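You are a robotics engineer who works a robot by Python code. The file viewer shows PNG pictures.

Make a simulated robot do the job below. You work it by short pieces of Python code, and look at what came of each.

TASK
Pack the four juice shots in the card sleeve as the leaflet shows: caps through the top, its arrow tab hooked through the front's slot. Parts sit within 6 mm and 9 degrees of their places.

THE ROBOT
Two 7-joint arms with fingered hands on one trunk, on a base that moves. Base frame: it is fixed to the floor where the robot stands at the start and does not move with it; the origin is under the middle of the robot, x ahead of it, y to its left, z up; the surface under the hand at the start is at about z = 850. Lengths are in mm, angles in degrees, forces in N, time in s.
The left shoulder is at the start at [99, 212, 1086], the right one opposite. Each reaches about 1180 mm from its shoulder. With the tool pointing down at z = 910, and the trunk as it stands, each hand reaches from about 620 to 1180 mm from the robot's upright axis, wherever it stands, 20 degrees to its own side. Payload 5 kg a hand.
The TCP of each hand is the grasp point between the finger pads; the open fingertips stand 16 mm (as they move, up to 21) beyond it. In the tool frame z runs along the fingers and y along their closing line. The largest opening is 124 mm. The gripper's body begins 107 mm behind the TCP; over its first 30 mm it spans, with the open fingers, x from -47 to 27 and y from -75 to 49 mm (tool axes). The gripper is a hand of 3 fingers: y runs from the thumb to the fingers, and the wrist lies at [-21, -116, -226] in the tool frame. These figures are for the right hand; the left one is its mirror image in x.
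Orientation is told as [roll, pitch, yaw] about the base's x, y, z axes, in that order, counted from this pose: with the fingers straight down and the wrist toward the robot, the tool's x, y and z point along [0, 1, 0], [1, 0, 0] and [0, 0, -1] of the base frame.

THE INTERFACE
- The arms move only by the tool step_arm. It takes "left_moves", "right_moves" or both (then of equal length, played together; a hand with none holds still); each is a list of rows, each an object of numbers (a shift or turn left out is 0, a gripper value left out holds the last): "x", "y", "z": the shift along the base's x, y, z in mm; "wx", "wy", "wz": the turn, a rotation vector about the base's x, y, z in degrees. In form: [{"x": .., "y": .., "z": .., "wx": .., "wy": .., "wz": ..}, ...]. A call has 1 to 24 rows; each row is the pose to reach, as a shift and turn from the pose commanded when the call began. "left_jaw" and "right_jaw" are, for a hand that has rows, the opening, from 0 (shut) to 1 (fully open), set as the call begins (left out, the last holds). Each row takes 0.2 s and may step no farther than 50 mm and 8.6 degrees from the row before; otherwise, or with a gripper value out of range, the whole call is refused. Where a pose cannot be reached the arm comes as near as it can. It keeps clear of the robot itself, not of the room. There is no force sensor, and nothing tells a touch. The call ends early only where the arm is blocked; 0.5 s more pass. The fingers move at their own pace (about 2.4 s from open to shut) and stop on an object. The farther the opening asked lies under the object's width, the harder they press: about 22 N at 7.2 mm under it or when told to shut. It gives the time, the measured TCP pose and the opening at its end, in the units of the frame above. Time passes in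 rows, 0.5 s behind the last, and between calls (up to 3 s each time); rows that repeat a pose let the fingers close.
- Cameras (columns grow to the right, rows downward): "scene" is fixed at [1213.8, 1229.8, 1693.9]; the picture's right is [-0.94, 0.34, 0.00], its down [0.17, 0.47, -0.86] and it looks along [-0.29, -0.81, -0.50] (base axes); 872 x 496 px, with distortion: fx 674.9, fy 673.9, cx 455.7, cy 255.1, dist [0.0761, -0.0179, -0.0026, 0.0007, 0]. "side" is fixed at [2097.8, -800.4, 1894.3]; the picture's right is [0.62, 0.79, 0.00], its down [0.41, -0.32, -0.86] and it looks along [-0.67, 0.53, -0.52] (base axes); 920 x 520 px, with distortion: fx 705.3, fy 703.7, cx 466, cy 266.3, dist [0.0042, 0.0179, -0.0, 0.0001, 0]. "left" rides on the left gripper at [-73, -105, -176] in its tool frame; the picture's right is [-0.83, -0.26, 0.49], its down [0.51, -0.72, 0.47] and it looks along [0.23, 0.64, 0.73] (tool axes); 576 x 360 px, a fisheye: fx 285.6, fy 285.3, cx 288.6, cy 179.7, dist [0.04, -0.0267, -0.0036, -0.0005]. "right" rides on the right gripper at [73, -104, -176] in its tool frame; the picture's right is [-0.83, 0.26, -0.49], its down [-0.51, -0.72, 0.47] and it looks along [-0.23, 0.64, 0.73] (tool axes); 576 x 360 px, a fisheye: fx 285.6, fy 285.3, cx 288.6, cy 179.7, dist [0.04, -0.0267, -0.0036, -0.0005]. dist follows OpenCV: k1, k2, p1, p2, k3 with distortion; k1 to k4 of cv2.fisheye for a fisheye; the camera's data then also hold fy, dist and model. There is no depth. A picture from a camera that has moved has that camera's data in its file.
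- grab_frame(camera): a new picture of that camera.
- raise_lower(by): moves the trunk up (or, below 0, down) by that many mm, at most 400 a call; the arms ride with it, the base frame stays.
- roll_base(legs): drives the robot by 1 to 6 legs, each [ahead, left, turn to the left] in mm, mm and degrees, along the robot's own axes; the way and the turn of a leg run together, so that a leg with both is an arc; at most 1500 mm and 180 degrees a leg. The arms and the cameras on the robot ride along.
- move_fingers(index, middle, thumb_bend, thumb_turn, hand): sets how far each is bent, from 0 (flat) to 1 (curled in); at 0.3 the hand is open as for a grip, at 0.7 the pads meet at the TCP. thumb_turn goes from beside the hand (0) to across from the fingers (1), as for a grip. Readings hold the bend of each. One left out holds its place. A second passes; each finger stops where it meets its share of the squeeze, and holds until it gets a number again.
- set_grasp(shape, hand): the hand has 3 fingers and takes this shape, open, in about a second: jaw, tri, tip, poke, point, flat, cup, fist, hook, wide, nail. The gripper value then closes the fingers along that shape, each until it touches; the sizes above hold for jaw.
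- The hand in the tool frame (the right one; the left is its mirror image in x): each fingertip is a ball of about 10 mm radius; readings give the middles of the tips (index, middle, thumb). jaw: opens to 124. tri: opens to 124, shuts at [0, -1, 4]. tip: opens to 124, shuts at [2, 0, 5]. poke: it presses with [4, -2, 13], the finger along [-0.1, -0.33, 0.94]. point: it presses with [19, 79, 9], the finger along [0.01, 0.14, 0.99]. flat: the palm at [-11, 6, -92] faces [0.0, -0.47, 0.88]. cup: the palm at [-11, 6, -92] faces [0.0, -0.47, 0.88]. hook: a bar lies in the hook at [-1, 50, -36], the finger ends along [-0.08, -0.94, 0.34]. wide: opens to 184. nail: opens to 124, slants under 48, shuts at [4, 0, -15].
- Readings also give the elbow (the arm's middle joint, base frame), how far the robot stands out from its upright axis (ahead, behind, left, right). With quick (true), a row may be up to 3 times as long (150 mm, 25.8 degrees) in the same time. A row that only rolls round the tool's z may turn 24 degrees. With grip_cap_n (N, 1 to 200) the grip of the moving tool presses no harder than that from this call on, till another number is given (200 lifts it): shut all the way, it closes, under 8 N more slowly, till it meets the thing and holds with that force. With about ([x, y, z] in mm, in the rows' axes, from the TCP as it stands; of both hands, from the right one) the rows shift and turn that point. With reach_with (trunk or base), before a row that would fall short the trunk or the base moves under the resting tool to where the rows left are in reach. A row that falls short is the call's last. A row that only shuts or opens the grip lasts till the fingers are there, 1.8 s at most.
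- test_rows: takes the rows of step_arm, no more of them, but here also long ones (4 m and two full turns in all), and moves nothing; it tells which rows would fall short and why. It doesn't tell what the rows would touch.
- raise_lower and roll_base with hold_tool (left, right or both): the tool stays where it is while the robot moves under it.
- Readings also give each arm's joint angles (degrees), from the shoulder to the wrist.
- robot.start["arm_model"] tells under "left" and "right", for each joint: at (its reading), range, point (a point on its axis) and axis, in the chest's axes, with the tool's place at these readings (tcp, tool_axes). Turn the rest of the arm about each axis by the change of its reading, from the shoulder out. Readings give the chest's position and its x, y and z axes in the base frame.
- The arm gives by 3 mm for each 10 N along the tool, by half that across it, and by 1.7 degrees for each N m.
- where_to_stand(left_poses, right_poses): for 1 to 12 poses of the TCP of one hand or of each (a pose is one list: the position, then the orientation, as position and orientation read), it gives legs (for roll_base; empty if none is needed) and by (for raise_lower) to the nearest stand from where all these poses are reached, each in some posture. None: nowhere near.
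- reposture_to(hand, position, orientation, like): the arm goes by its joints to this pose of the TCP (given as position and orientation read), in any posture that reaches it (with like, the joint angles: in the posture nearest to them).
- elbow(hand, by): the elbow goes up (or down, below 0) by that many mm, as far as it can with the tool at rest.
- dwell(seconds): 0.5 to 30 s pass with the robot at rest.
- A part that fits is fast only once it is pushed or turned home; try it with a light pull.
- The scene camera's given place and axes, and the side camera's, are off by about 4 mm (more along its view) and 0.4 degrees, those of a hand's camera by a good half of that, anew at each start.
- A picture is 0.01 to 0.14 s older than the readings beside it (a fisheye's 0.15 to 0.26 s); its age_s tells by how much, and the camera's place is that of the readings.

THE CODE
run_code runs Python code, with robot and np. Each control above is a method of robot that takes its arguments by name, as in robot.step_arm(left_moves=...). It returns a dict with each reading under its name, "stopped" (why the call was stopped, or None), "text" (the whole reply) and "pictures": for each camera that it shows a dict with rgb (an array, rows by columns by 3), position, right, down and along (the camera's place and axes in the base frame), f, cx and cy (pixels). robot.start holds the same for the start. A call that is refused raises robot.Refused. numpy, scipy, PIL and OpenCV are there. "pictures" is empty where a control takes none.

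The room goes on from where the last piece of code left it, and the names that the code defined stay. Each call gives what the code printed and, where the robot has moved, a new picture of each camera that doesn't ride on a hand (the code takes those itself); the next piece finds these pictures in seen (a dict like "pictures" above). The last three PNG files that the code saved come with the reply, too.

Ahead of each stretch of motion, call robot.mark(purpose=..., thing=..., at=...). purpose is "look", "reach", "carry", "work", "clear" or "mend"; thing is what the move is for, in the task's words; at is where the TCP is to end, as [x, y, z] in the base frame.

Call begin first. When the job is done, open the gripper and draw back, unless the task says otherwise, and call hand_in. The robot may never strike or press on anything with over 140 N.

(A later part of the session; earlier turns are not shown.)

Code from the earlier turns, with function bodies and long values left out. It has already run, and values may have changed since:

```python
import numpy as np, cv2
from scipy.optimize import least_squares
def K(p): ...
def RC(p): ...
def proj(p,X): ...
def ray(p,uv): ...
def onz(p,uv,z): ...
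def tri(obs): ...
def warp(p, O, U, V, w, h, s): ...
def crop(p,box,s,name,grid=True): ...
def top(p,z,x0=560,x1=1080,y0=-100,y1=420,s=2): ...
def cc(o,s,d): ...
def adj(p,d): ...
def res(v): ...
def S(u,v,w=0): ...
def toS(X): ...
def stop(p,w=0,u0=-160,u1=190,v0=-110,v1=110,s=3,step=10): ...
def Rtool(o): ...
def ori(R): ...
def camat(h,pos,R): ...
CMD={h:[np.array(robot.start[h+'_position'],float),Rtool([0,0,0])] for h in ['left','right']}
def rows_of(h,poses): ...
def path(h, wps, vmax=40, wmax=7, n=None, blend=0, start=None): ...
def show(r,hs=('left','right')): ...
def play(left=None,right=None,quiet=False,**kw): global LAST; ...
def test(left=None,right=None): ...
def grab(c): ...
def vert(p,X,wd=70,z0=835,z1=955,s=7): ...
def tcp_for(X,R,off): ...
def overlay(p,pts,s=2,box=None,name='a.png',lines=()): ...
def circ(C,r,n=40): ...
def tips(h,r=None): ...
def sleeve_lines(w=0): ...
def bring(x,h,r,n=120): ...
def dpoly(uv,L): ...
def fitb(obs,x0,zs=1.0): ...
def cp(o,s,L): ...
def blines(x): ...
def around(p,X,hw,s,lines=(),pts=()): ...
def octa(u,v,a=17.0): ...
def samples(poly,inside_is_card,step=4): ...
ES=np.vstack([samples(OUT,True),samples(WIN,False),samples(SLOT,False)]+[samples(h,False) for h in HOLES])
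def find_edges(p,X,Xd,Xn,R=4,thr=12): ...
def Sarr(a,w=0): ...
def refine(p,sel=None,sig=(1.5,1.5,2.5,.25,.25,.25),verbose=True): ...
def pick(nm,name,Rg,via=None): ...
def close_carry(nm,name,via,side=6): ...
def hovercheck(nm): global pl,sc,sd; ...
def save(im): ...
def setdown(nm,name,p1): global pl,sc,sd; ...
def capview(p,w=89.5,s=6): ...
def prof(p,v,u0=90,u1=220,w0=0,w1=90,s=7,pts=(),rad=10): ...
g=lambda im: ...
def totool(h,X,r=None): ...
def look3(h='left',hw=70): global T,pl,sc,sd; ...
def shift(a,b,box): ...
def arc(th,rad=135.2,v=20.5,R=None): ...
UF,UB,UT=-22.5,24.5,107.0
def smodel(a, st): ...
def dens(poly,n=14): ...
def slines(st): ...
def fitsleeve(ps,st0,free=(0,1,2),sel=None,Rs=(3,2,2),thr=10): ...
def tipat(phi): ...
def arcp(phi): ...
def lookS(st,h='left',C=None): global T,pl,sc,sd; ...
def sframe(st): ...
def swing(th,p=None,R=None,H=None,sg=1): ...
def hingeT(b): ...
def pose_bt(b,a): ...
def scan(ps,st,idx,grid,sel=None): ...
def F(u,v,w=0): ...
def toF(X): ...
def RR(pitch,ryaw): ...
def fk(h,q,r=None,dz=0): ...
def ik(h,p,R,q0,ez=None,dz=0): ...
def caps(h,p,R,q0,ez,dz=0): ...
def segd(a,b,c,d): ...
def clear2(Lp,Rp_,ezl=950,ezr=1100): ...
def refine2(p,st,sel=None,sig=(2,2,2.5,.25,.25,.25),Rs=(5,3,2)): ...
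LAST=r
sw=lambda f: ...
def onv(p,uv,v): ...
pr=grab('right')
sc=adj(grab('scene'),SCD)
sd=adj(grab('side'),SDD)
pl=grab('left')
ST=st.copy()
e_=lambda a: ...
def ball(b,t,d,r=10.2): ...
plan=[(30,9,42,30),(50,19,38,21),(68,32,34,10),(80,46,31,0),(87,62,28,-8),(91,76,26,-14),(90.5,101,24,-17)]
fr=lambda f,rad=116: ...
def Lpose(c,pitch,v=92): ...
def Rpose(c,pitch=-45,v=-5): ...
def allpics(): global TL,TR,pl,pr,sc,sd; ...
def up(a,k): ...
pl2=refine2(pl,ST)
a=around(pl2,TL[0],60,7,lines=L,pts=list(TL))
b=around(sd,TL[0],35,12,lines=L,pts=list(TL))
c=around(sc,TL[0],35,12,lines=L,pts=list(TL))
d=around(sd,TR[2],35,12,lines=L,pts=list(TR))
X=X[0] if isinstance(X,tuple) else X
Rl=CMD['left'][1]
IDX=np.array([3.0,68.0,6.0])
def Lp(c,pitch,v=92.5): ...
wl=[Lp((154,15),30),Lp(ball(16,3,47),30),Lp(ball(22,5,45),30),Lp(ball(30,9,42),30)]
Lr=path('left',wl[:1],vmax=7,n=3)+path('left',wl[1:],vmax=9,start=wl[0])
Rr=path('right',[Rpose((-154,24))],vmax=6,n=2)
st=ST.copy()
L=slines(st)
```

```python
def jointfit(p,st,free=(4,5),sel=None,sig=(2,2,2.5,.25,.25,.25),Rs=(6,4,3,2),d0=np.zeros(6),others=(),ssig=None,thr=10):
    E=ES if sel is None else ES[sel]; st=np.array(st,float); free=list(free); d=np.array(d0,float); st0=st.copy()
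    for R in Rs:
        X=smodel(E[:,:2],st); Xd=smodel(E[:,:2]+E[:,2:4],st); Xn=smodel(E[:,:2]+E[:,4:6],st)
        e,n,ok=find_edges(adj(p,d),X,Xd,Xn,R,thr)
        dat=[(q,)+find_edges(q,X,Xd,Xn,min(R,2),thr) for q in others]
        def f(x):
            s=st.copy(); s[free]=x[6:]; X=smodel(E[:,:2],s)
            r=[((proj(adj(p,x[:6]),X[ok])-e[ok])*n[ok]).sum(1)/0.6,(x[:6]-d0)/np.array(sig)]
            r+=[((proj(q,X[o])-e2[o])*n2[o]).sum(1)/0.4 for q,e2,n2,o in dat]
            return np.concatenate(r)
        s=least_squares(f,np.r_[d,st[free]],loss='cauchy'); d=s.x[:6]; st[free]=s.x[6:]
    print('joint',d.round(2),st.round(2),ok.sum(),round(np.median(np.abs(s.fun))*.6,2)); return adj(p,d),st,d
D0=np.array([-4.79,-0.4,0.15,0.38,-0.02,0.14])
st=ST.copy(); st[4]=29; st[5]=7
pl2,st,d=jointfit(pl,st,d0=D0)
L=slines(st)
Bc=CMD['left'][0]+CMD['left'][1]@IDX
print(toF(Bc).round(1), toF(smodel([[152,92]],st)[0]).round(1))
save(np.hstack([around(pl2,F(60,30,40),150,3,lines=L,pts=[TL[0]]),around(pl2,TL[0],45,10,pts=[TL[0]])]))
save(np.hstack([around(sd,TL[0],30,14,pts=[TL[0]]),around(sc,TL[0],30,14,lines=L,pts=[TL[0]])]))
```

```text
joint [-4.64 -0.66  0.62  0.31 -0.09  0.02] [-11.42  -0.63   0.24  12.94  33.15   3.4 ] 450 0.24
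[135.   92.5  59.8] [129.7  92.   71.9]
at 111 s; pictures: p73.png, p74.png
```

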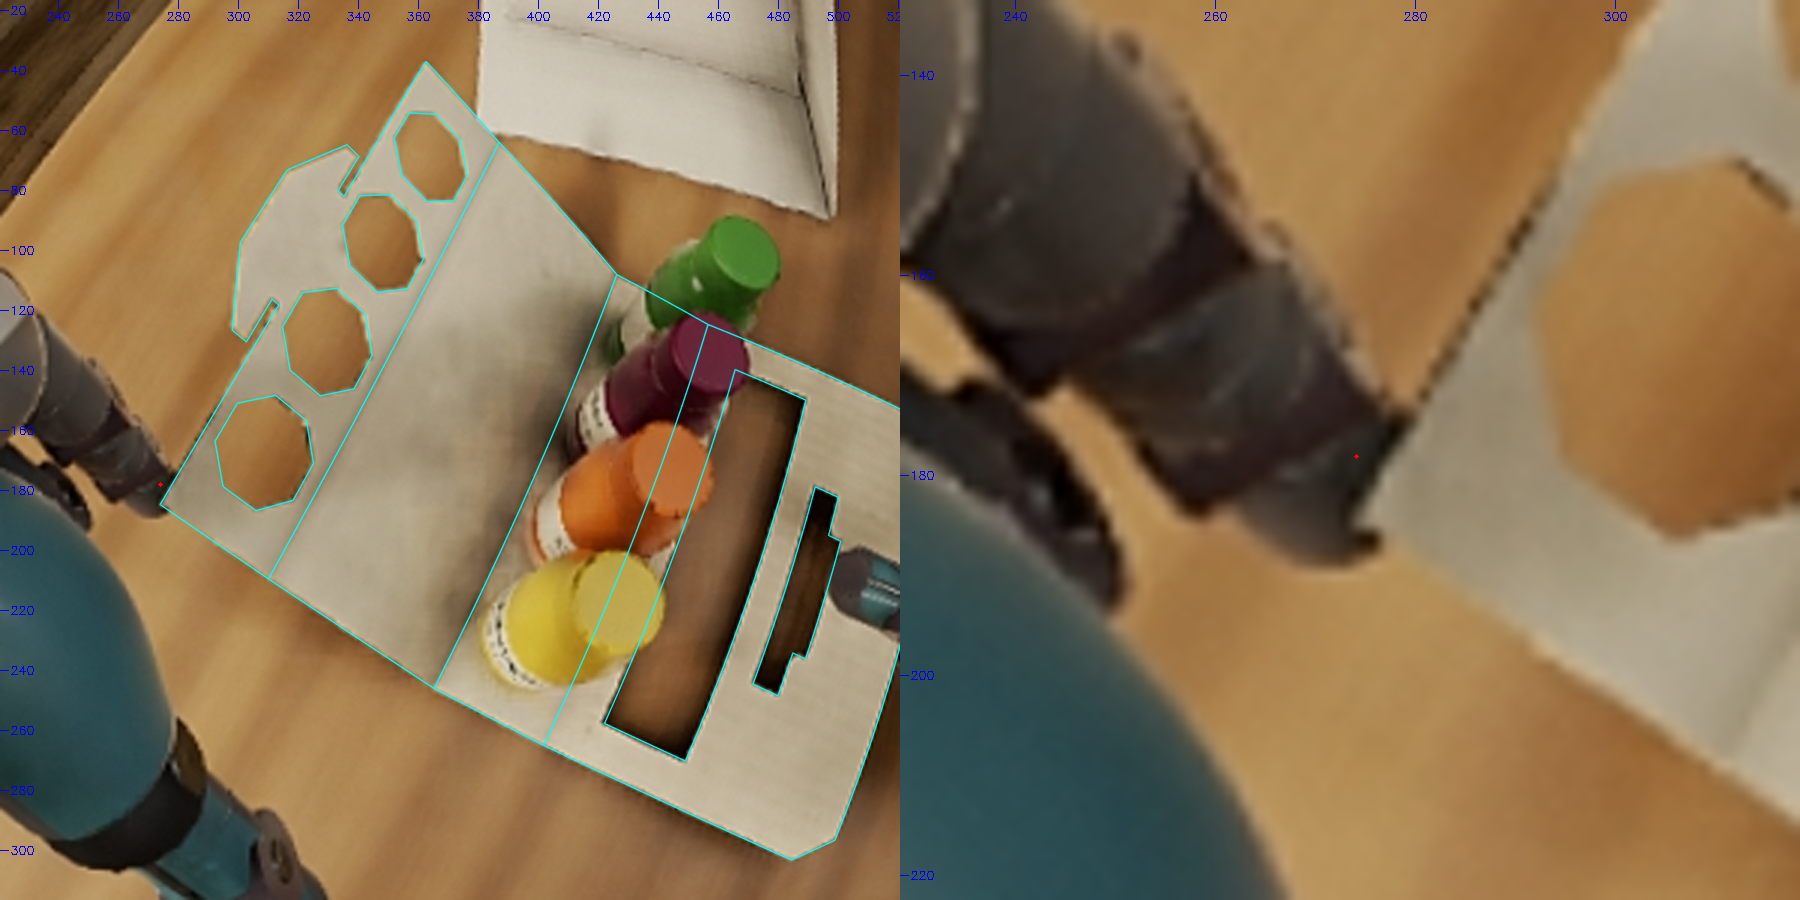

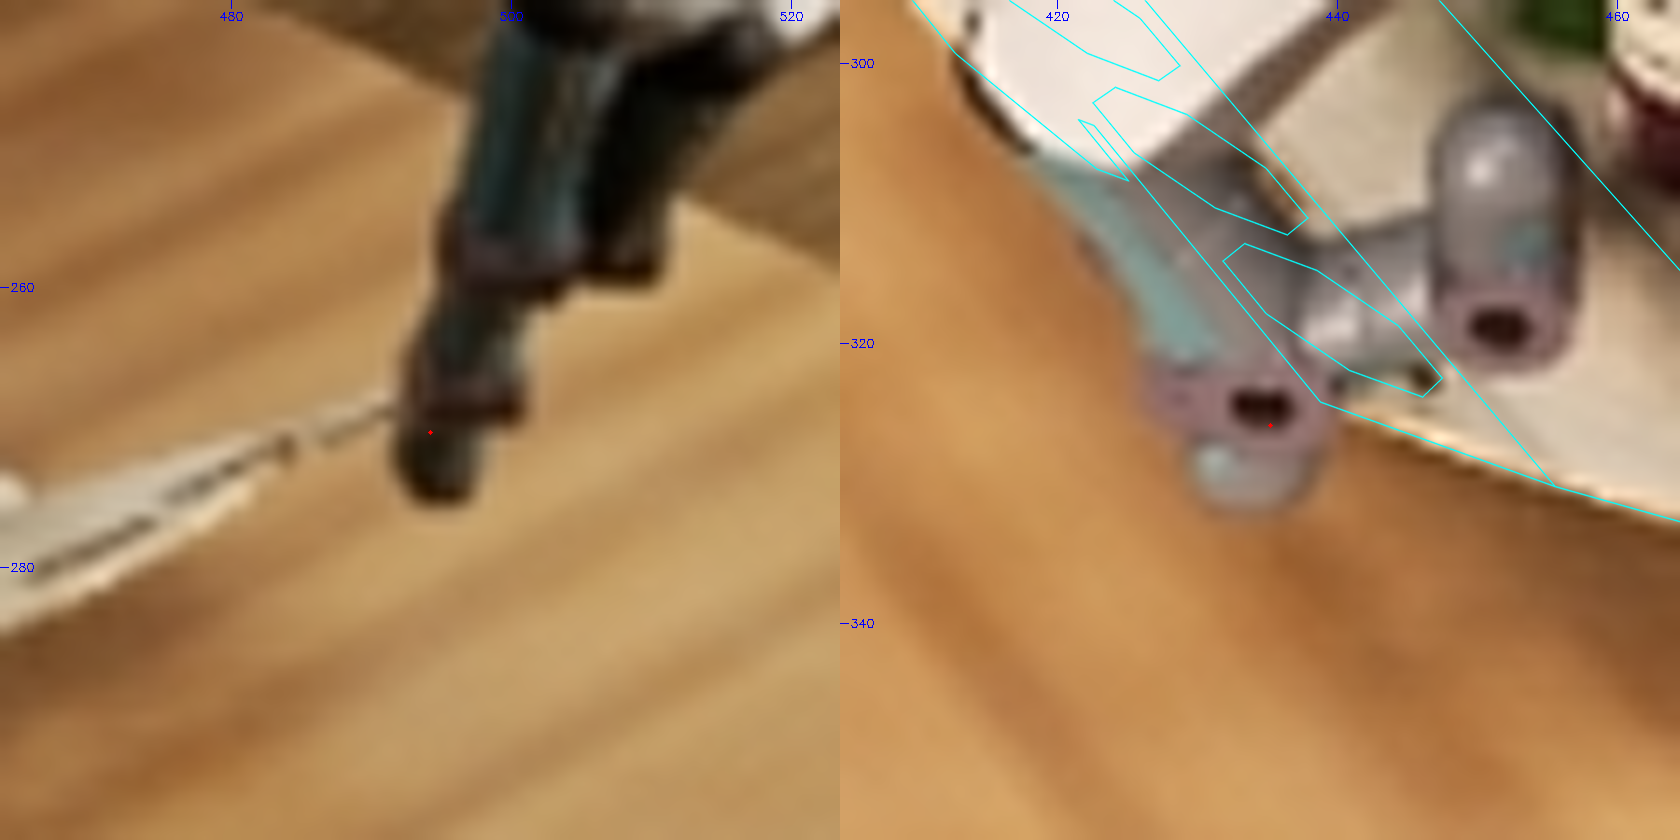

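```python
X,e=tri([(pl2,(271.3,180.0)),(sd,(495,272.5)),(sc,(434.3,328.0))]); print(toF(X).round(1),e)
print('corner',toF(smodel([[152,98.3]],st)[0]).round(1))
from scipy.optimize import brentq
def ik2(c,d,r=10.2):
    q=np.array(c)-[UB,0]; l2=np.hypot(d,r); a2=np.degrees(np.arctan2(r,d)); D=np.linalg.norm(q)
    cs=(D*D-82.5**2-l2*l2)/(2*82.5*l2)
    if abs(cs)>1: return None
    tt=np.degrees(np.arccos(cs)); t=tt+a2
    b=np.degrees(np.arctan2(q[1],q[0]))-np.degrees(np.arctan2(l2*np.sin(np.radians(tt)),82.5+l2*cs))
    return b,t
def dfor(c,t,r=10.2):
    q=np.array(c)-[UB,0]; D=np.linalg.norm(q); tr=np.radians(t)
    # in top frame: UB->ball = (82.5cos t + d, -82.5 sin t - r)
    y=-82.5*np.sin(tr)-r; x=np.sqrt(max(D*D-y*y,0)); d=x-82.5*np.cos(tr)
    phi=np.degrees(np.arctan2(q[1],q[0]))-np.degrees(np.arctan2(y,x))
    return phi-t,d
def sim(pl_,mu,b=33,t=3,fr0=12,yl=1e9,pr_=True):
    out=[]; P=[np.r_[ball(*p_[:3]),p_[3]] for p_ in pl_]; b,d=dfor(P[0][:2],t); rel=b+t+P[0][2]
    for i in range(len(P)-1):
        for s in np.linspace(0,1,41)[1:]:
            c=P[i]+(P[i+1]-P[i])*s
            ts=np.arange(t-3,t+8,0.02); bs,ds=np.array([dfor(c[:2],x) for x in ts]).T
            slip=ds-(d-10.2*np.radians(bs+ts+c[2]-rel))
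            N=np.minimum(ts+fr0,yl)/ds; T=(N*(82.5*np.cos(np.radians(ts))+ds)-np.minimum(bs+fr0,yl))/(82.5*np.sin(np.radians(ts))+1e-6)
            ra=T/N; j=np.argmin(np.abs(slip))
            if ra[j]>mu:
                k=np.where((ra[:j+1]<=mu))[0]; j=k[-1] if len(k) else 0
            elif ra[j]<-mu:
                k=np.where((ra[j:]>=-mu))[0]; j=j+k[0] if len(k) else len(ts)-1
            t,b,d=ts[j],bs[j],ds[j]; rel=b+t+c[2]
        out.append((round(b),round(t),round(d),round(ra[j],2)))
    print('mu',mu,out)
plan2=plan[:-1]+[(92,86,25,-16),(91.5,95,24,-17),plan[-1]]
for mu in (0.3,0.5,0.7,1.0): sim(plan2,mu)
planB=[(30,9,42,30),(52,14,41,21),(70,27,38,10),(80,44,35,0),(87,62,32,-8),(91,76,30,-14),(92,86,28.5,-16),(91.5,95,27,-17),(90.5,101,26,-17)]
for mu in (0.3,0.5,0.7,1.0): sim(planB,mu)
```

```text
[136.7  92.6  60.1] [array([ 0.6, -0.8]), array([ 0.1, -0.3]), array([0. , 0.5])]
corner [129.7  98.3  71.9]
mu 0.3 [(53, 8, 38, np.float64(-0.3)), (74, 12, 33, np.float64(-0.3)), (89, 16, 28, np.float64(0.25)), (100, 14, 22, np.float64(0.3)), (108, 10, 17, np.float64(0.3)), (112, 6, 14, np.float64(0.3)), (113, 2, 11, np.float64(0.28)), (113, 0, 8, np.float64(-81.47))]
mu 0.5 [(54, 8, 38, np.float64(-0.49)), (74, 11, 33, np.float64(-0.5)), (88, 18, 28, np.float64(0.45)), (100, 15, 22, np.float64(0.5)), (108, 10, 17, np.float64(0.5)), (111, 6, 14, np.float64(0.5)), (113, 2, 10, np.float64(0.5)), (113, 0, 8, np.float64(-81.47))]
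mu 0.7 [(54, 8, 38, np.float64(-0.7)), (74, 11, 33, np.float64(-0.7)), (88, 20, 28, np.float64(0.66)), (100, 17, 22, np.float64(0.7)), (108, 11, 17, np.float64(0.7)), (111, 7, 13, np.float64(0.69)), (113, 2, 10, np.float64(0.69)), (113, 0, 8, np.float64(-81.47))]
mu 1.0 [(54, 7, 38, np.float64(-1.0)), (75, 10, 33, np.float64(-1.0)), (84, 35, 29, np.float64(0.79)), (89, 56, 26, np.float64(0.49)), (93, 72, 23, np.float64(0.25)), (95, 82, 21, np.float64(0.1)), (94, 93, 20, np.float64(-0.05)), (94, 100, 19, np.float64(-0.16))]
mu 0.3 [(54, 9, 41, np.float64(-0.29)), (74, 14, 37, np.float64(-0.3)), (88, 19, 32, np.float64(0.3)), (101, 17, 25, np.float64(0.3)), (109, 12, 19, np.float64(0.3)), (113, 8, 15, np.float64(0.3)), (114, 3, 11, np.float64(0.29)), (114, 0, 9, np.float64(-3.34))]
mu 0.5 [(54, 9, 41, np.float64(-0.5)), (74, 13, 37, np.float64(-0.5)), (87, 22, 32, np.float64(0.49)), (100, 19, 25, np.float64(0.5)), (109, 13, 19, np.float64(0.5)), (113, 8, 15, np.float64(0.49)), (114, 3, 11, np.float64(0.49)), (114, 0, 9, np.float64(-3.34))]
mu 0.7 [(54, 9, 41, np.float64(-0.69)), (75, 13, 37, np.float64(-0.7)), (86, 27, 32, np.float64(0.67)), (99, 23, 25, np.float64(0.7)), (109, 15, 19, np.float64(0.7)), (113, 9, 14, np.float64(0.7)), (114, 3, 11, np.float64(0.68)), (114, 0, 9, np.float64(-3.34))]
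mu 1.0 [(54, 8, 41, np.float64(-0.99)), (75, 12, 37, np.float64(-1.0)), (83, 37, 33, np.float64(0.7)), (89, 57, 30, np.float64(0.44)), (93, 73, 28, np.float64(0.23)), (94, 84, 26, np.float64(0.08)), (93, 94, 25, np.float64(-0.06)), (92, 100, 23, np.float64(-0.16))]
at 111 s; pictures: none, as the robot has not moved
```

```python
planC=[(30,9,42,30),(48,14,39,16),(62,25,36.3,3),(72,38,34,-7),(81,52,31.5,-14),(88,68,28,-17),(92,82,25,-17),(92,92,23.3,-17),(90.5,101,22,-17)]
for mu in (0.5,0.7,0.85,1.0,1.3): sim(planC,mu)
W_=[Lp(ball(*p_[:3]),p_[3]) for p_ in planC[1:]]
test(left=W_)
for w_ in W_: print(clear2(w_,CMD['right']))
```

```text
mu 0.5 [(50, 7, 39, np.float64(-0.49)), (67, 11, 36, np.float64(-0.49)), (79, 17, 32, np.float64(0.43)), (91, 18, 27, np.float64(0.5)), (103, 14, 20, np.float64(0.5)), (110, 8, 15, np.float64(0.5)), (112, 3, 11, np.float64(0.48)), (112, 0, 8, np.float64(-163.7))]
mu 0.7 [(50, 7, 39, np.float64(-0.7)), (67, 10, 36, np.float64(-0.69)), (78, 19, 32, np.float64(0.64)), (90, 22, 27, np.float64(0.7)), (103, 15, 20, np.float64(0.7)), (110, 8, 15, np.float64(0.7)), (112, 4, 11, np.float64(0.69)), (112, 0, 8, np.float64(-163.7))]
mu 0.85 [(50, 7, 39, np.float64(-0.85)), (67, 10, 36, np.float64(-0.84)), (77, 22, 32, np.float64(0.78)), (88, 32, 28, np.float64(0.8)), (93, 55, 23, np.float64(0.5)), (97, 74, 19, np.float64(0.23)), (97, 87, 17, np.float64(0.03)), (95, 100, 15, np.float64(-0.17))]
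mu 1.0 [(50, 7, 39, np.float64(-1.0)), (67, 10, 36, np.float64(-0.83)), (75, 28, 33, np.float64(0.89)), (84, 45, 30, np.float64(0.66)), (90, 63, 26, np.float64(0.38)), (94, 79, 22, np.float64(0.16)), (94, 90, 20, np.float64(-0.01)), (93, 100, 18, np.float64(-0.17))]
mu 1.3 [(50, 6, 39, np.float64(-1.29)), (65, 16, 36, np.float64(0.7)), (74, 33, 33, np.float64(0.87)), (83, 47, 30, np.float64(0.62)), (89, 65, 26, np.float64(0.36)), (93, 80, 23, np.float64(0.14)), (93, 91, 21, np.float64(-0.02)), (92, 101, 20, np.float64(-0.17))]
([(183, 'cam', 'palm'), (196, 'fore2', 'palm')], [101.0, 39.0, -33.0, 88.0, 73.0, -102.0, 6.0], np.float64(0.0), [129.0, 25.0, -104.0, 133.0, 2.0, -89.0, 89.0], np.float64(0.0))
([(136, 'cam', 'palm'), (170, 'palm', 'palm')], [97.0, 48.0, -35.0, 103.0, 71.0, -91.0, 10.0], np.float64(0.0), [129.0, 25.0, -104.0, 133.0, 2.0, -89.0, 89.0], np.float64(0.0))
([(109, 'cam', 'palm'), (133, 'palm', 'palm')], [93.0, 55.0, -35.0, 115.0, 67.0, -81.0, 13.0], np.float64(0.0), [129.0, 25.0, -104.0, 133.0, 2.0, -89.0, 89.0], np.float64(0.0))
([(99, 'cam', 'palm'), (104, 'palm', 'palm')], [89.0, 59.0, -35.0, 123.0, 62.0, -75.0, 17.0], np.float64(0.0), [129.0, 25.0, -104.0, 133.0, 2.0, -89.0, 89.0], np.float64(0.0))
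([(86, 'palm', 'palm'), (99, 'cam', 'palm')], [85.0, 62.0, -34.0, 127.0, 58.0, -71.0, 19.0], np.float64(0.0), [129.0, 25.0, -104.0, 133.0, 2.0, -89.0, 89.0], np.float64(0.0))
([(80, 'palm', 'palm'), (99, 'cam', 'palm')], [84.0, 63.0, -34.0, 128.0, 58.0, -70.0, 20.0], np.float64(0.0), [129.0, 25.0, -104.0, 133.0, 2.0, -89.0, 89.0], np.float64(0.0))
([(79, 'palm', 'palm'), (98, 'cam', 'palm')], [84.0, 63.0, -35.0, 128.0, 57.0, -70.0, 20.0], np.float64(0.0), [129.0, 25.0, -104.0, 133.0, 2.0, -89.0, 89.0], np.float64(0.0))
([(80, 'palm', 'palm'), (96, 'cam', 'palm')], [84.0, 63.0, -35.0, 128.0, 57.0, -69.0, 20.0], np.float64(0.0), [129.0, 25.0, -104.0, 133.0, 2.0, -89.0, 89.0], np.float64(0.0))
at 113 s; pictures: scene, side
```

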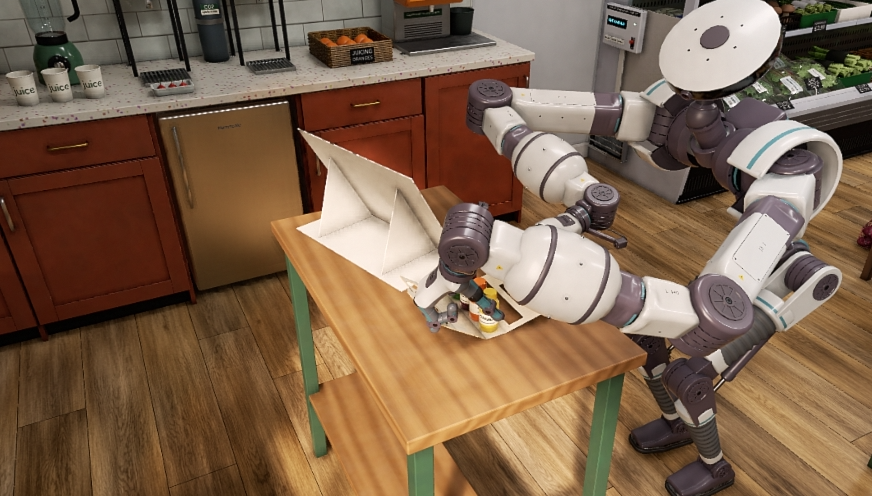

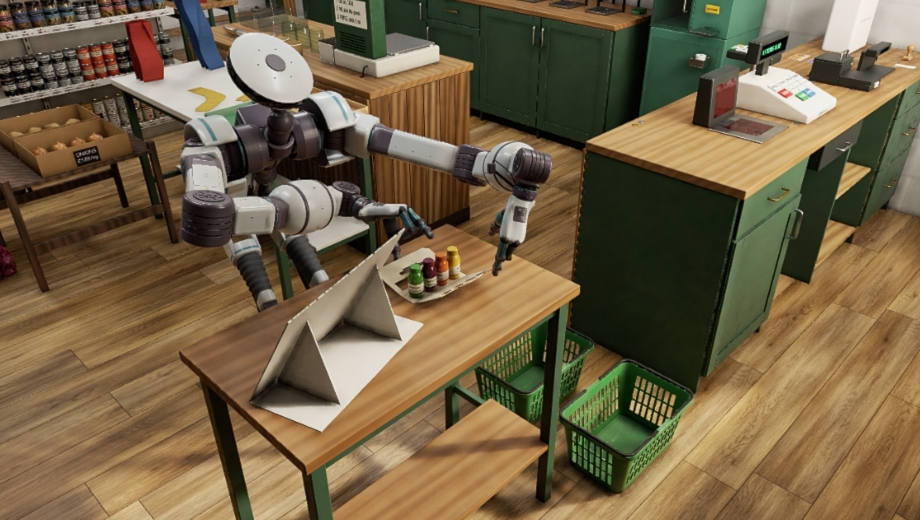

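```python
def edge(b,t): return np.array([UB,0])+82.5*e_(b)+45*e_(b+t)
def ballE(b,t,pitch,s=7.8,n=10.6): return edge(b,t)-s*e_(90-pitch)-n*e_(180-pitch)
from scipy.interpolate import PchipInterpolator as PC
K=np.array([(33.15,3.4,30),(48,13,12),(60,22,-4),(69,28,-14)])
f_=PC([0,18,34,44],K); n=11
wt=np.ones(n); wt[0]=wt[-1]=.5; ss=np.cumsum(wt)/wt.sum()*44
Lr=[Lp(ballE(*f_(s)),f_(s)[2]) for s in ss]
print(ballE(*K[0]).round(1),ballE(*K[-1]).round(1))
print(test(left=Lr)[:300])
robot.mark(purpose='work',thing='back of the card sleeve',at=[float(x) for x in Lr[-1][0]])
play(left=Lr)
allpics()
st=ST.copy(); st[4]=69; st[5]=28
L=slines(st)
save(np.hstack([around(pl,F(20,30,70),150,3,lines=L,pts=list(TL)),around(sd,F(10,20,60),60,7.5,lines=L,pts=list(TL)+list(TR))]))
```

```text
[135.   59.9] [ 60.8 116.7]
every row is in reach
left fingertips at the last pose, as now bent (base frame): [[822.0, 221.0, 966.0], [756.0, 266.0, 1015.0], [712.0, 290.0, 942.0]]
t 117.8 stopped None
  left [766.0, 254.5, 958.1] [8.7, -11.3, -31.3] gap 109.8 err [-0.  -0.3  0. ] j [96.1, 59.7, -43.4, 117.0, 63.2, -70.3, 15.8] tips [[-0.6, 56.9, 5.7], [12.1, -3.6, -57.2], [0.2, -66.8, 4.2]]
L idx [ 50.1  96.4 114.6] R thumb [-155.7   -5.9   25.3]
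Traceback (most recent call last):
  File "code71", line 15, in <module>
    save(np.hstack([around(pl,F(20,30,70),150,3,lines=L,pts=list(TL)),around(sd,F(10,20,60),60,7.5,lines=L,pts=list(TL)+list(TR))]))
                                                                      ~~~~~~^^^^^^^^^^^^^^^^^^^^^^^^^^^^^^^^^^^^^^^^^^^^^^^^^^^^^
  File "code13", line 26, in around
    c=proj(p,X)[0].round().astype(int); H,Wd=p['rgb'].shape[:2]
      ~~~~^^^^^
  File "code2", line 13, in proj
    uv,_=cv2.projectPoints(c,np.zeros(3),np.zeros(3),K(p),np.array(p['dist'],float)); return uv[:,0]
                                                     ~^^^
TypeError: 'numpy.ndarray' object is not callable
at 118 s; pictures: scene, side
```

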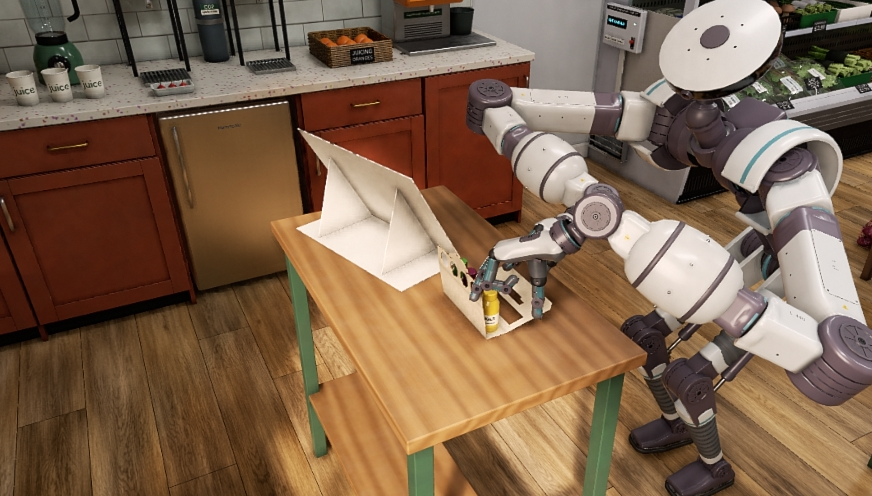

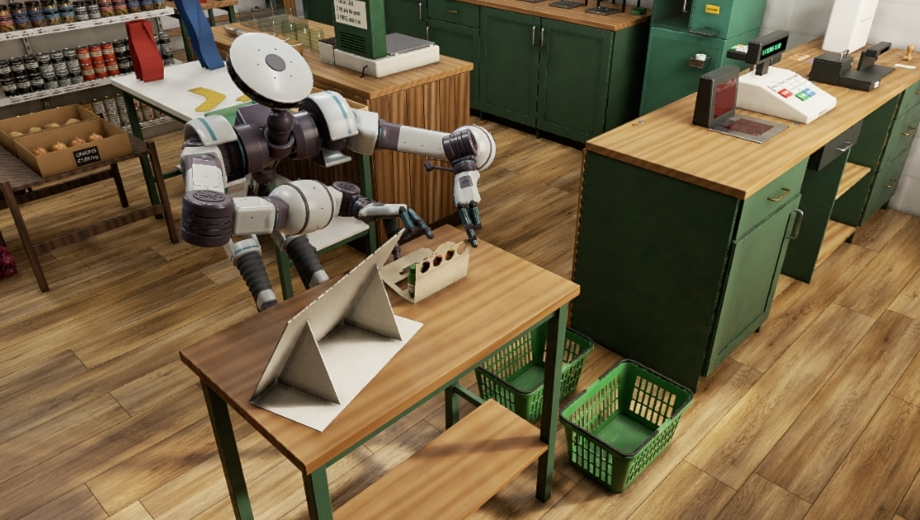

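```python
def K(p): return np.array([[p['f'],0,p['cx']],[0,p.get('fy',p['f']),p['cy']],[0,0,1.]])
print(LAST['text'][:420])
allpics()
print([k for k in pl.keys()])
st=scan([sc,sd],ST,(4,5),[(b,t) for b in range(66,92,2) for t in range(0,36,3)],sel=ES[:,0]>UB)
st=fitsleeve([sc,sd],st,free=(0,1,2,3,4,5))
L=slines(st)
save(np.hstack([around(sc,F(0,50,60),50,9,lines=L,pts=list(TL)),around(sd,F(10,20,60),50,9,lines=L,pts=list(TL)+list(TR))]))
save(np.hstack([up(pl['rgb'],1.6),up(pr['rgb'],1.6)]))
```

```text
time_s: 117.8
left_position: [766.0, 254.5, 958.1]
left_orientation: [8.7, -11.3, -31.3]
left_finger_gap: 109.8
left_shape: nail
left_bend: [0.38, 0.93, 0.34, 0.98]
left_fingertips: [[-0.6, 56.9, 5.7], [12.1, -3.6, -57.2], [0.2, -66.8, 4.2]]
left_joint angles: [96.1, 59.7, -43.4, 117.0, 63.2, -70.3, 15.8]
left_elbow: [337.9, 613.6, 978.7]
right_position: [668.4, 124.3, 924.1]
right_orientation: [-16.0, -42.4, 30.3]
r
L idx [ 50.1  96.4 114.6] R thumb [-155.7   -5.9   25.3]
['position', 'right', 'down', 'along', 'f', 'cx', 'cy', 'fy', 'dist', 'model', 'age_s', 'rgb']
[(np.int64(361), (82, 0)), (np.int64(347), (80, 6)), (np.int64(313), (80, 3)), (np.int64(295), (78, 12))]
sleeve [-11.98  -0.77   0.61  13.05  80.66   2.7 ] [373, 360] 0.24
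at 120 s; pictures: p75.png, p76.png
```

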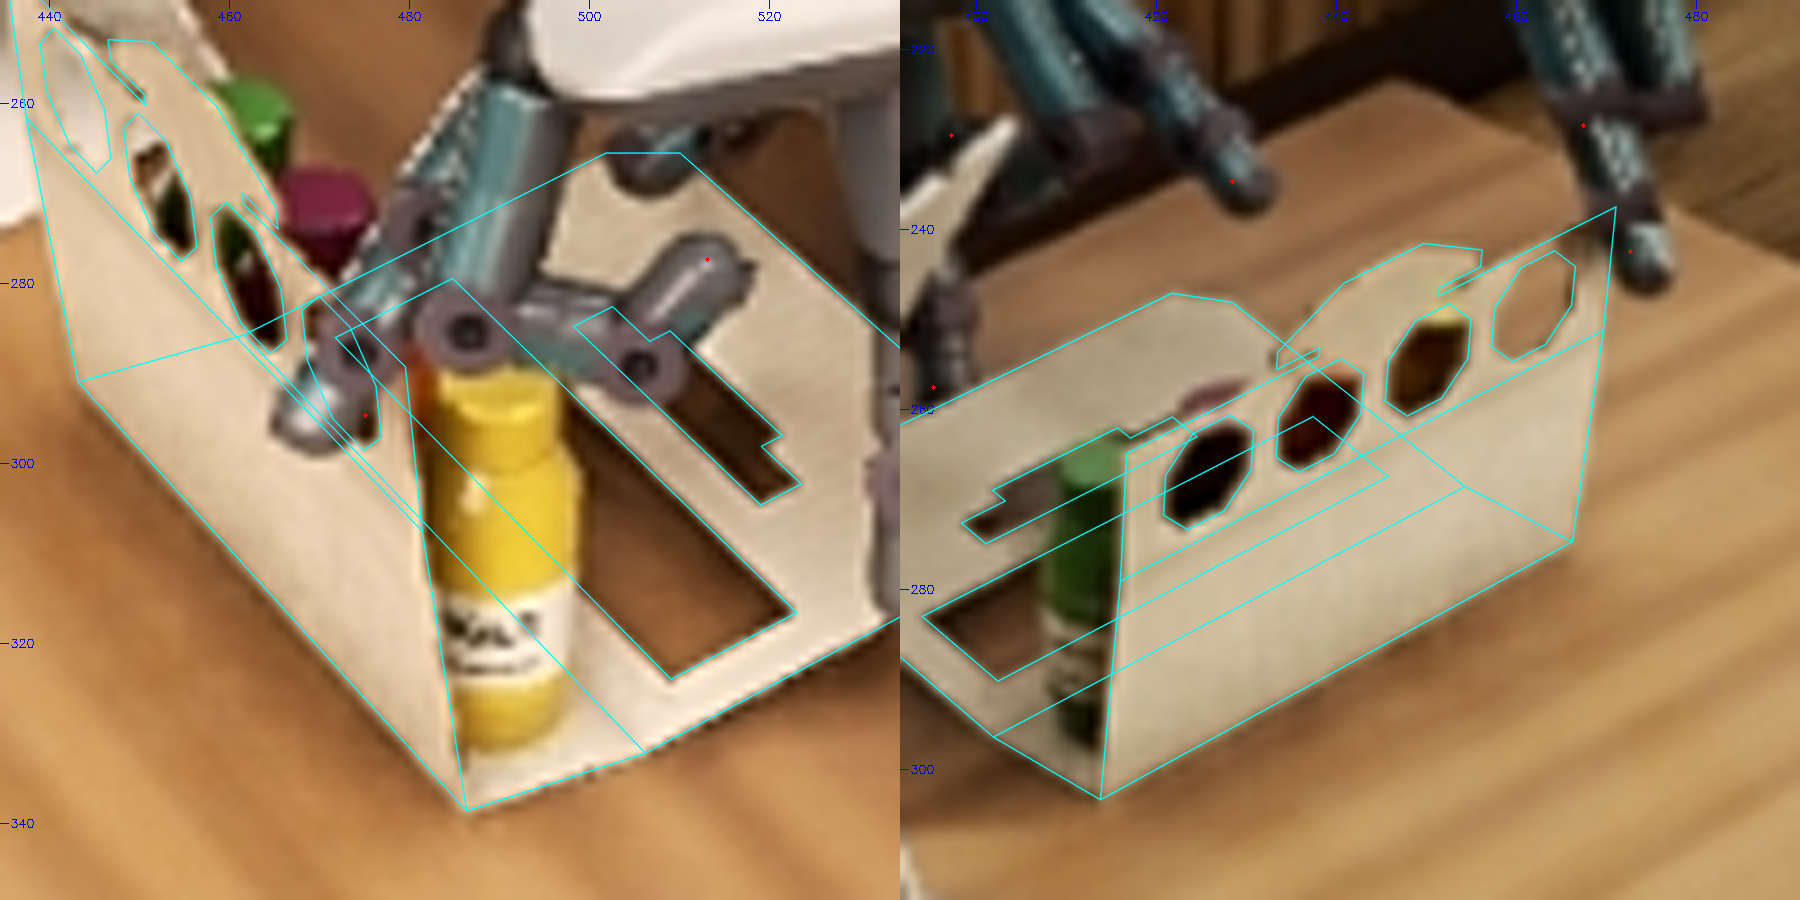

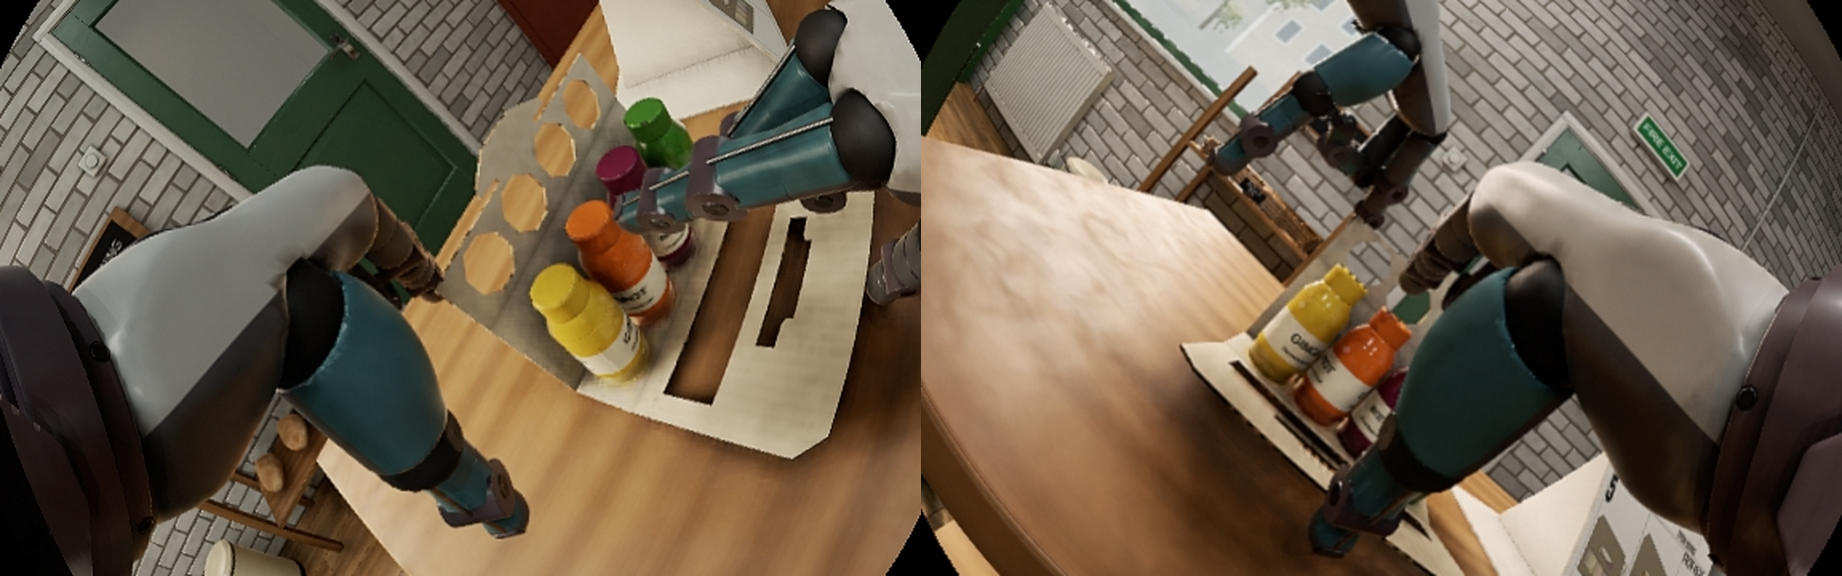

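```python
Ec=smodel([[152,98.3]],st)[0]
save(np.hstack([g(around(pl,Ec,40,11)),g(around(pr,Ec,40,11))]))
save(np.hstack([around(sc,Ec,25,18),around(sd,Ec,25,18)]))
pl2,st2,d=jointfit(pl,st,d0=D0,others=[sc,sd],free=(0,1,2,3,4,5))
pr2=refine2(pr,st2)
L=slines(st2)
save(np.hstack([around(pl2,F(0,30,60),150,3,lines=L),around(pr2,F(0,30,60),150,3,lines=L)]))
```

```text
joint [-4.78  0.29  1.65  0.41 -0.79  0.42] [-11.98  -0.77   0.63  13.06  80.43   3.62] 341 0.36
refine [-1.31  0.59 -0.95 -0.02 -0.19  0.05  0.04] 246 0.09
at 120 s; pictures: p77.png, p78.png, p79.png
```

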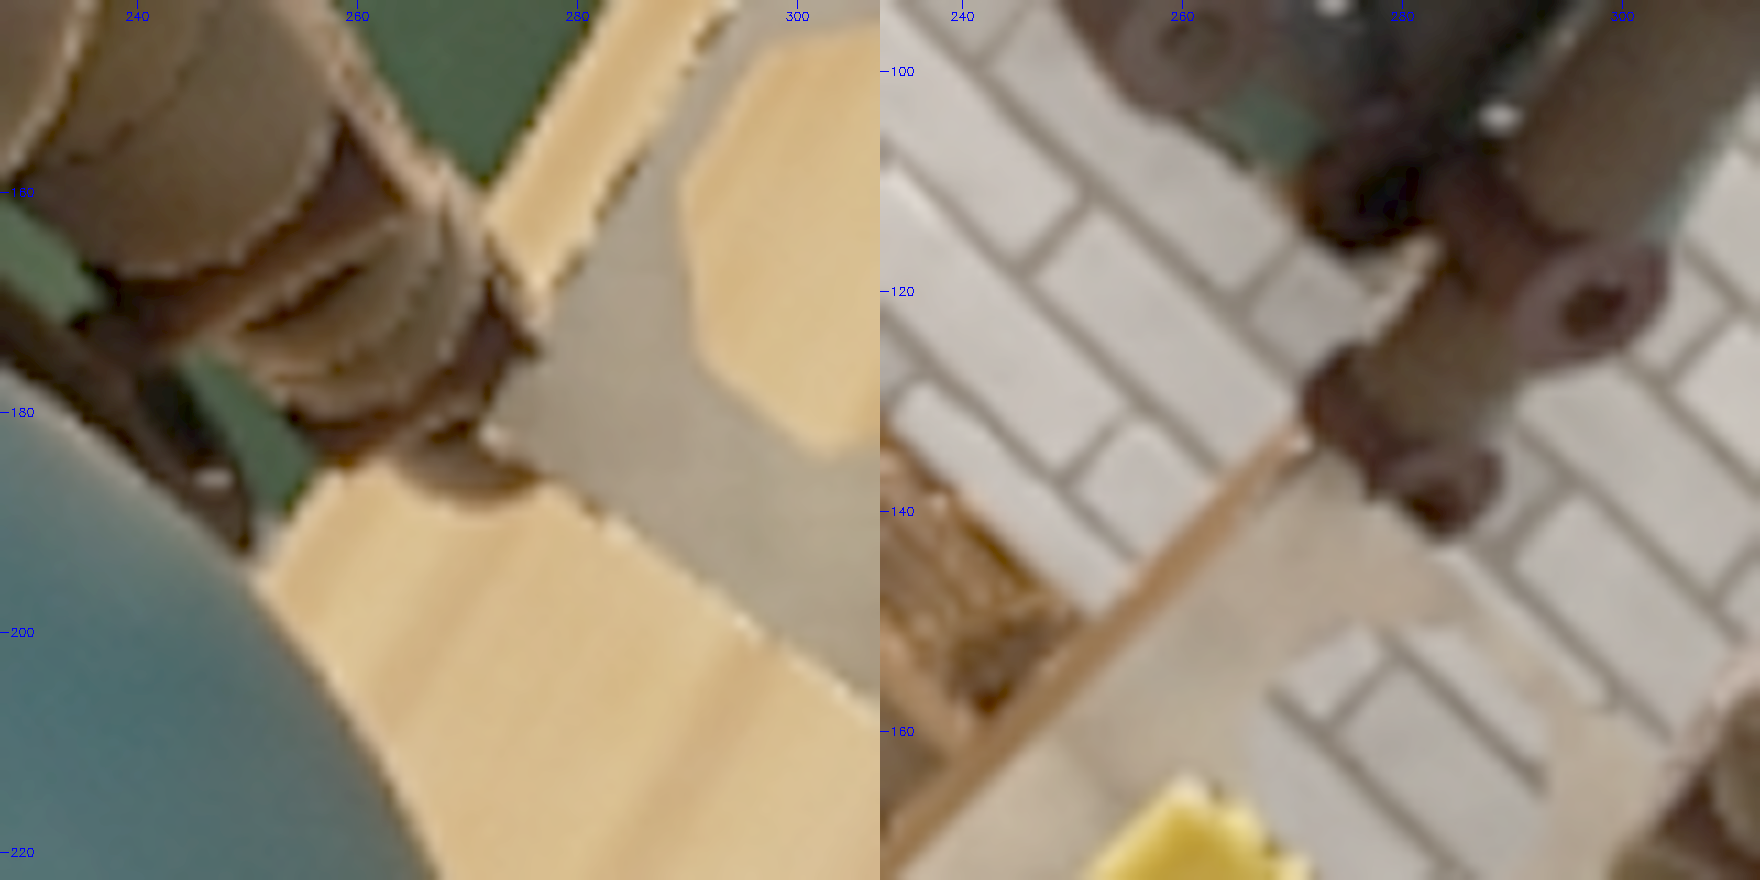

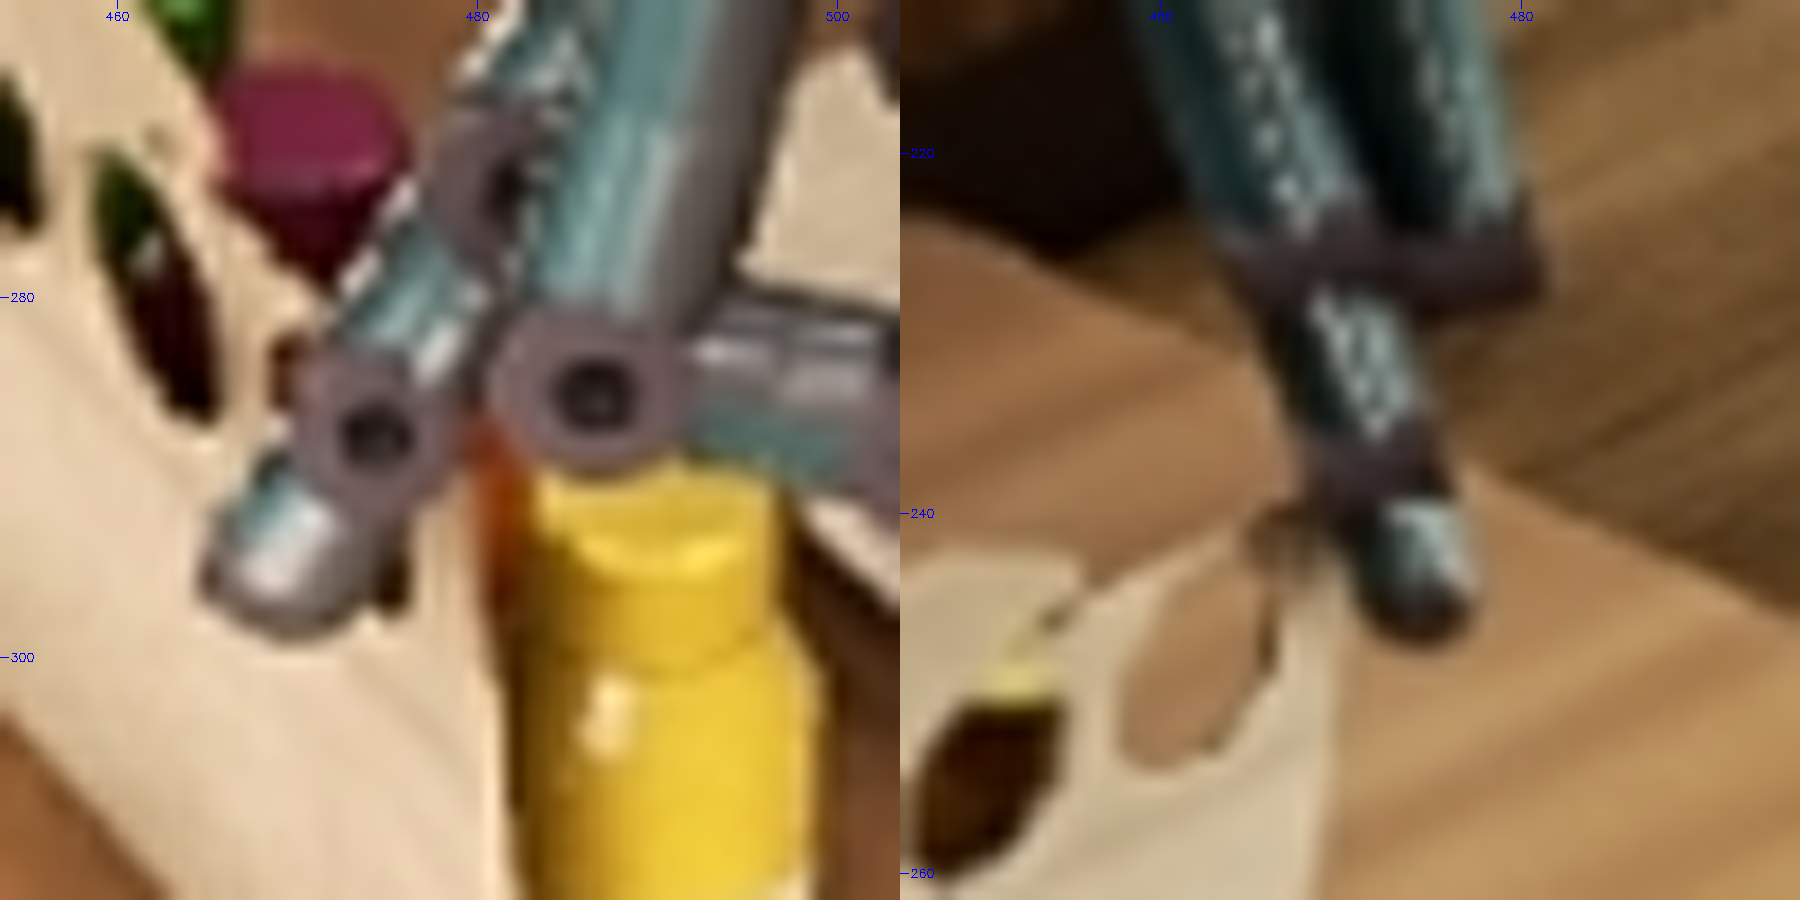

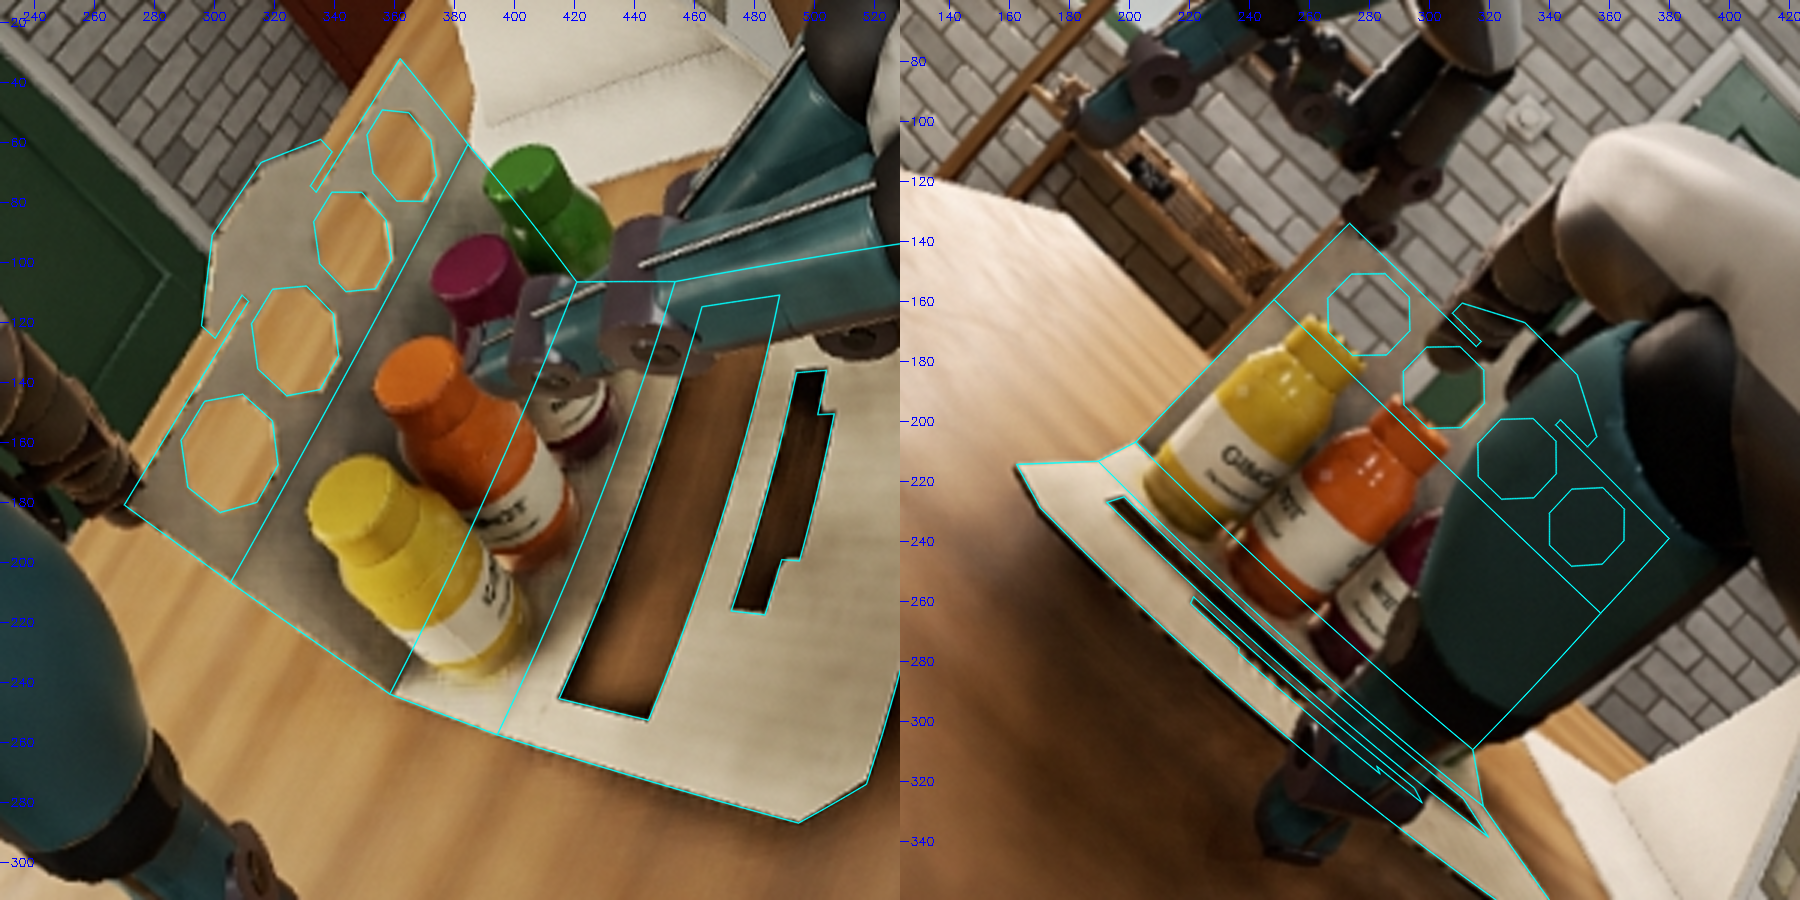

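```python
X,e=tri([(pl2,(271.8,179.8)),(sd,(474.3,244.0)),(sc,(470.0,295.0))]); print('ball',toF(X).round(1),e)
Rl=CMD['left'][1]; print('tool',(Rl.T@(X-CMD['left'][0])).round(1))
print('edge',toF(smodel([[152,90]],st2)[0]).round(1))
def ontool(p,uv,x):
    d=ray(p,uv)[0]; n=Rl[:,0]; s=(x-(p['position']-CMD['left'][0])@n)/(d@n); return p['position']+s*d
for nm,uv,x in (('dip',(474.3,287.7),13),('pip',(482.2,273.7),15),('ball',(470,295),3)):
    Y=ontool(sc,uv,x); print(nm,(Rl.T@(Y-CMD['left'][0])).round(1),toF(Y-Rl[:,0]*(x-3)).round(1))
for ax,nm in zip(Rl.T,'xyz'): print(nm,(toF(F(0,0,0)+ax)).round(2))
th=np.linspace(0,2*np.pi,40)
def circ(u,v,w,r): return np.array([F(u+r*np.cos(a),v+r*np.sin(a),w) for a in th])
VB=[65.7,21.9,-21.9,-65.7]
C=[circ(0,v,89.5,13.8) for v in VB]+[circ(0,v,2,20) for v in VB]
save(np.hstack([around(pl2,F(0,0,60),90,5,lines=C),around(pr2,F(0,40,50),75,6,lines=C)]))
```

```text
ball [ 59.2  93.1 114.4] [array([-0.7, -0.2]), array([-0.1,  0.1]), array([0.2, 0.1])]
tool [ 2.2 66.   7.8]
edge [ 41.7  90.1 126.1]
dip [ 13.   61.6 -15.2] [ 50.7  96.4 136.1]
pip [ 15.   53.8 -48.9] [ 36.6 101.2 167.2]
ball [ 3.  66.5  7.2] [ 59.9  93.4 115.2]
x [0.6  0.79 0.15]
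y [ 0.76 -0.62  0.19]
z [ 0.24 -0.   -0.97]
at 120 s; pictures: p80.png
```

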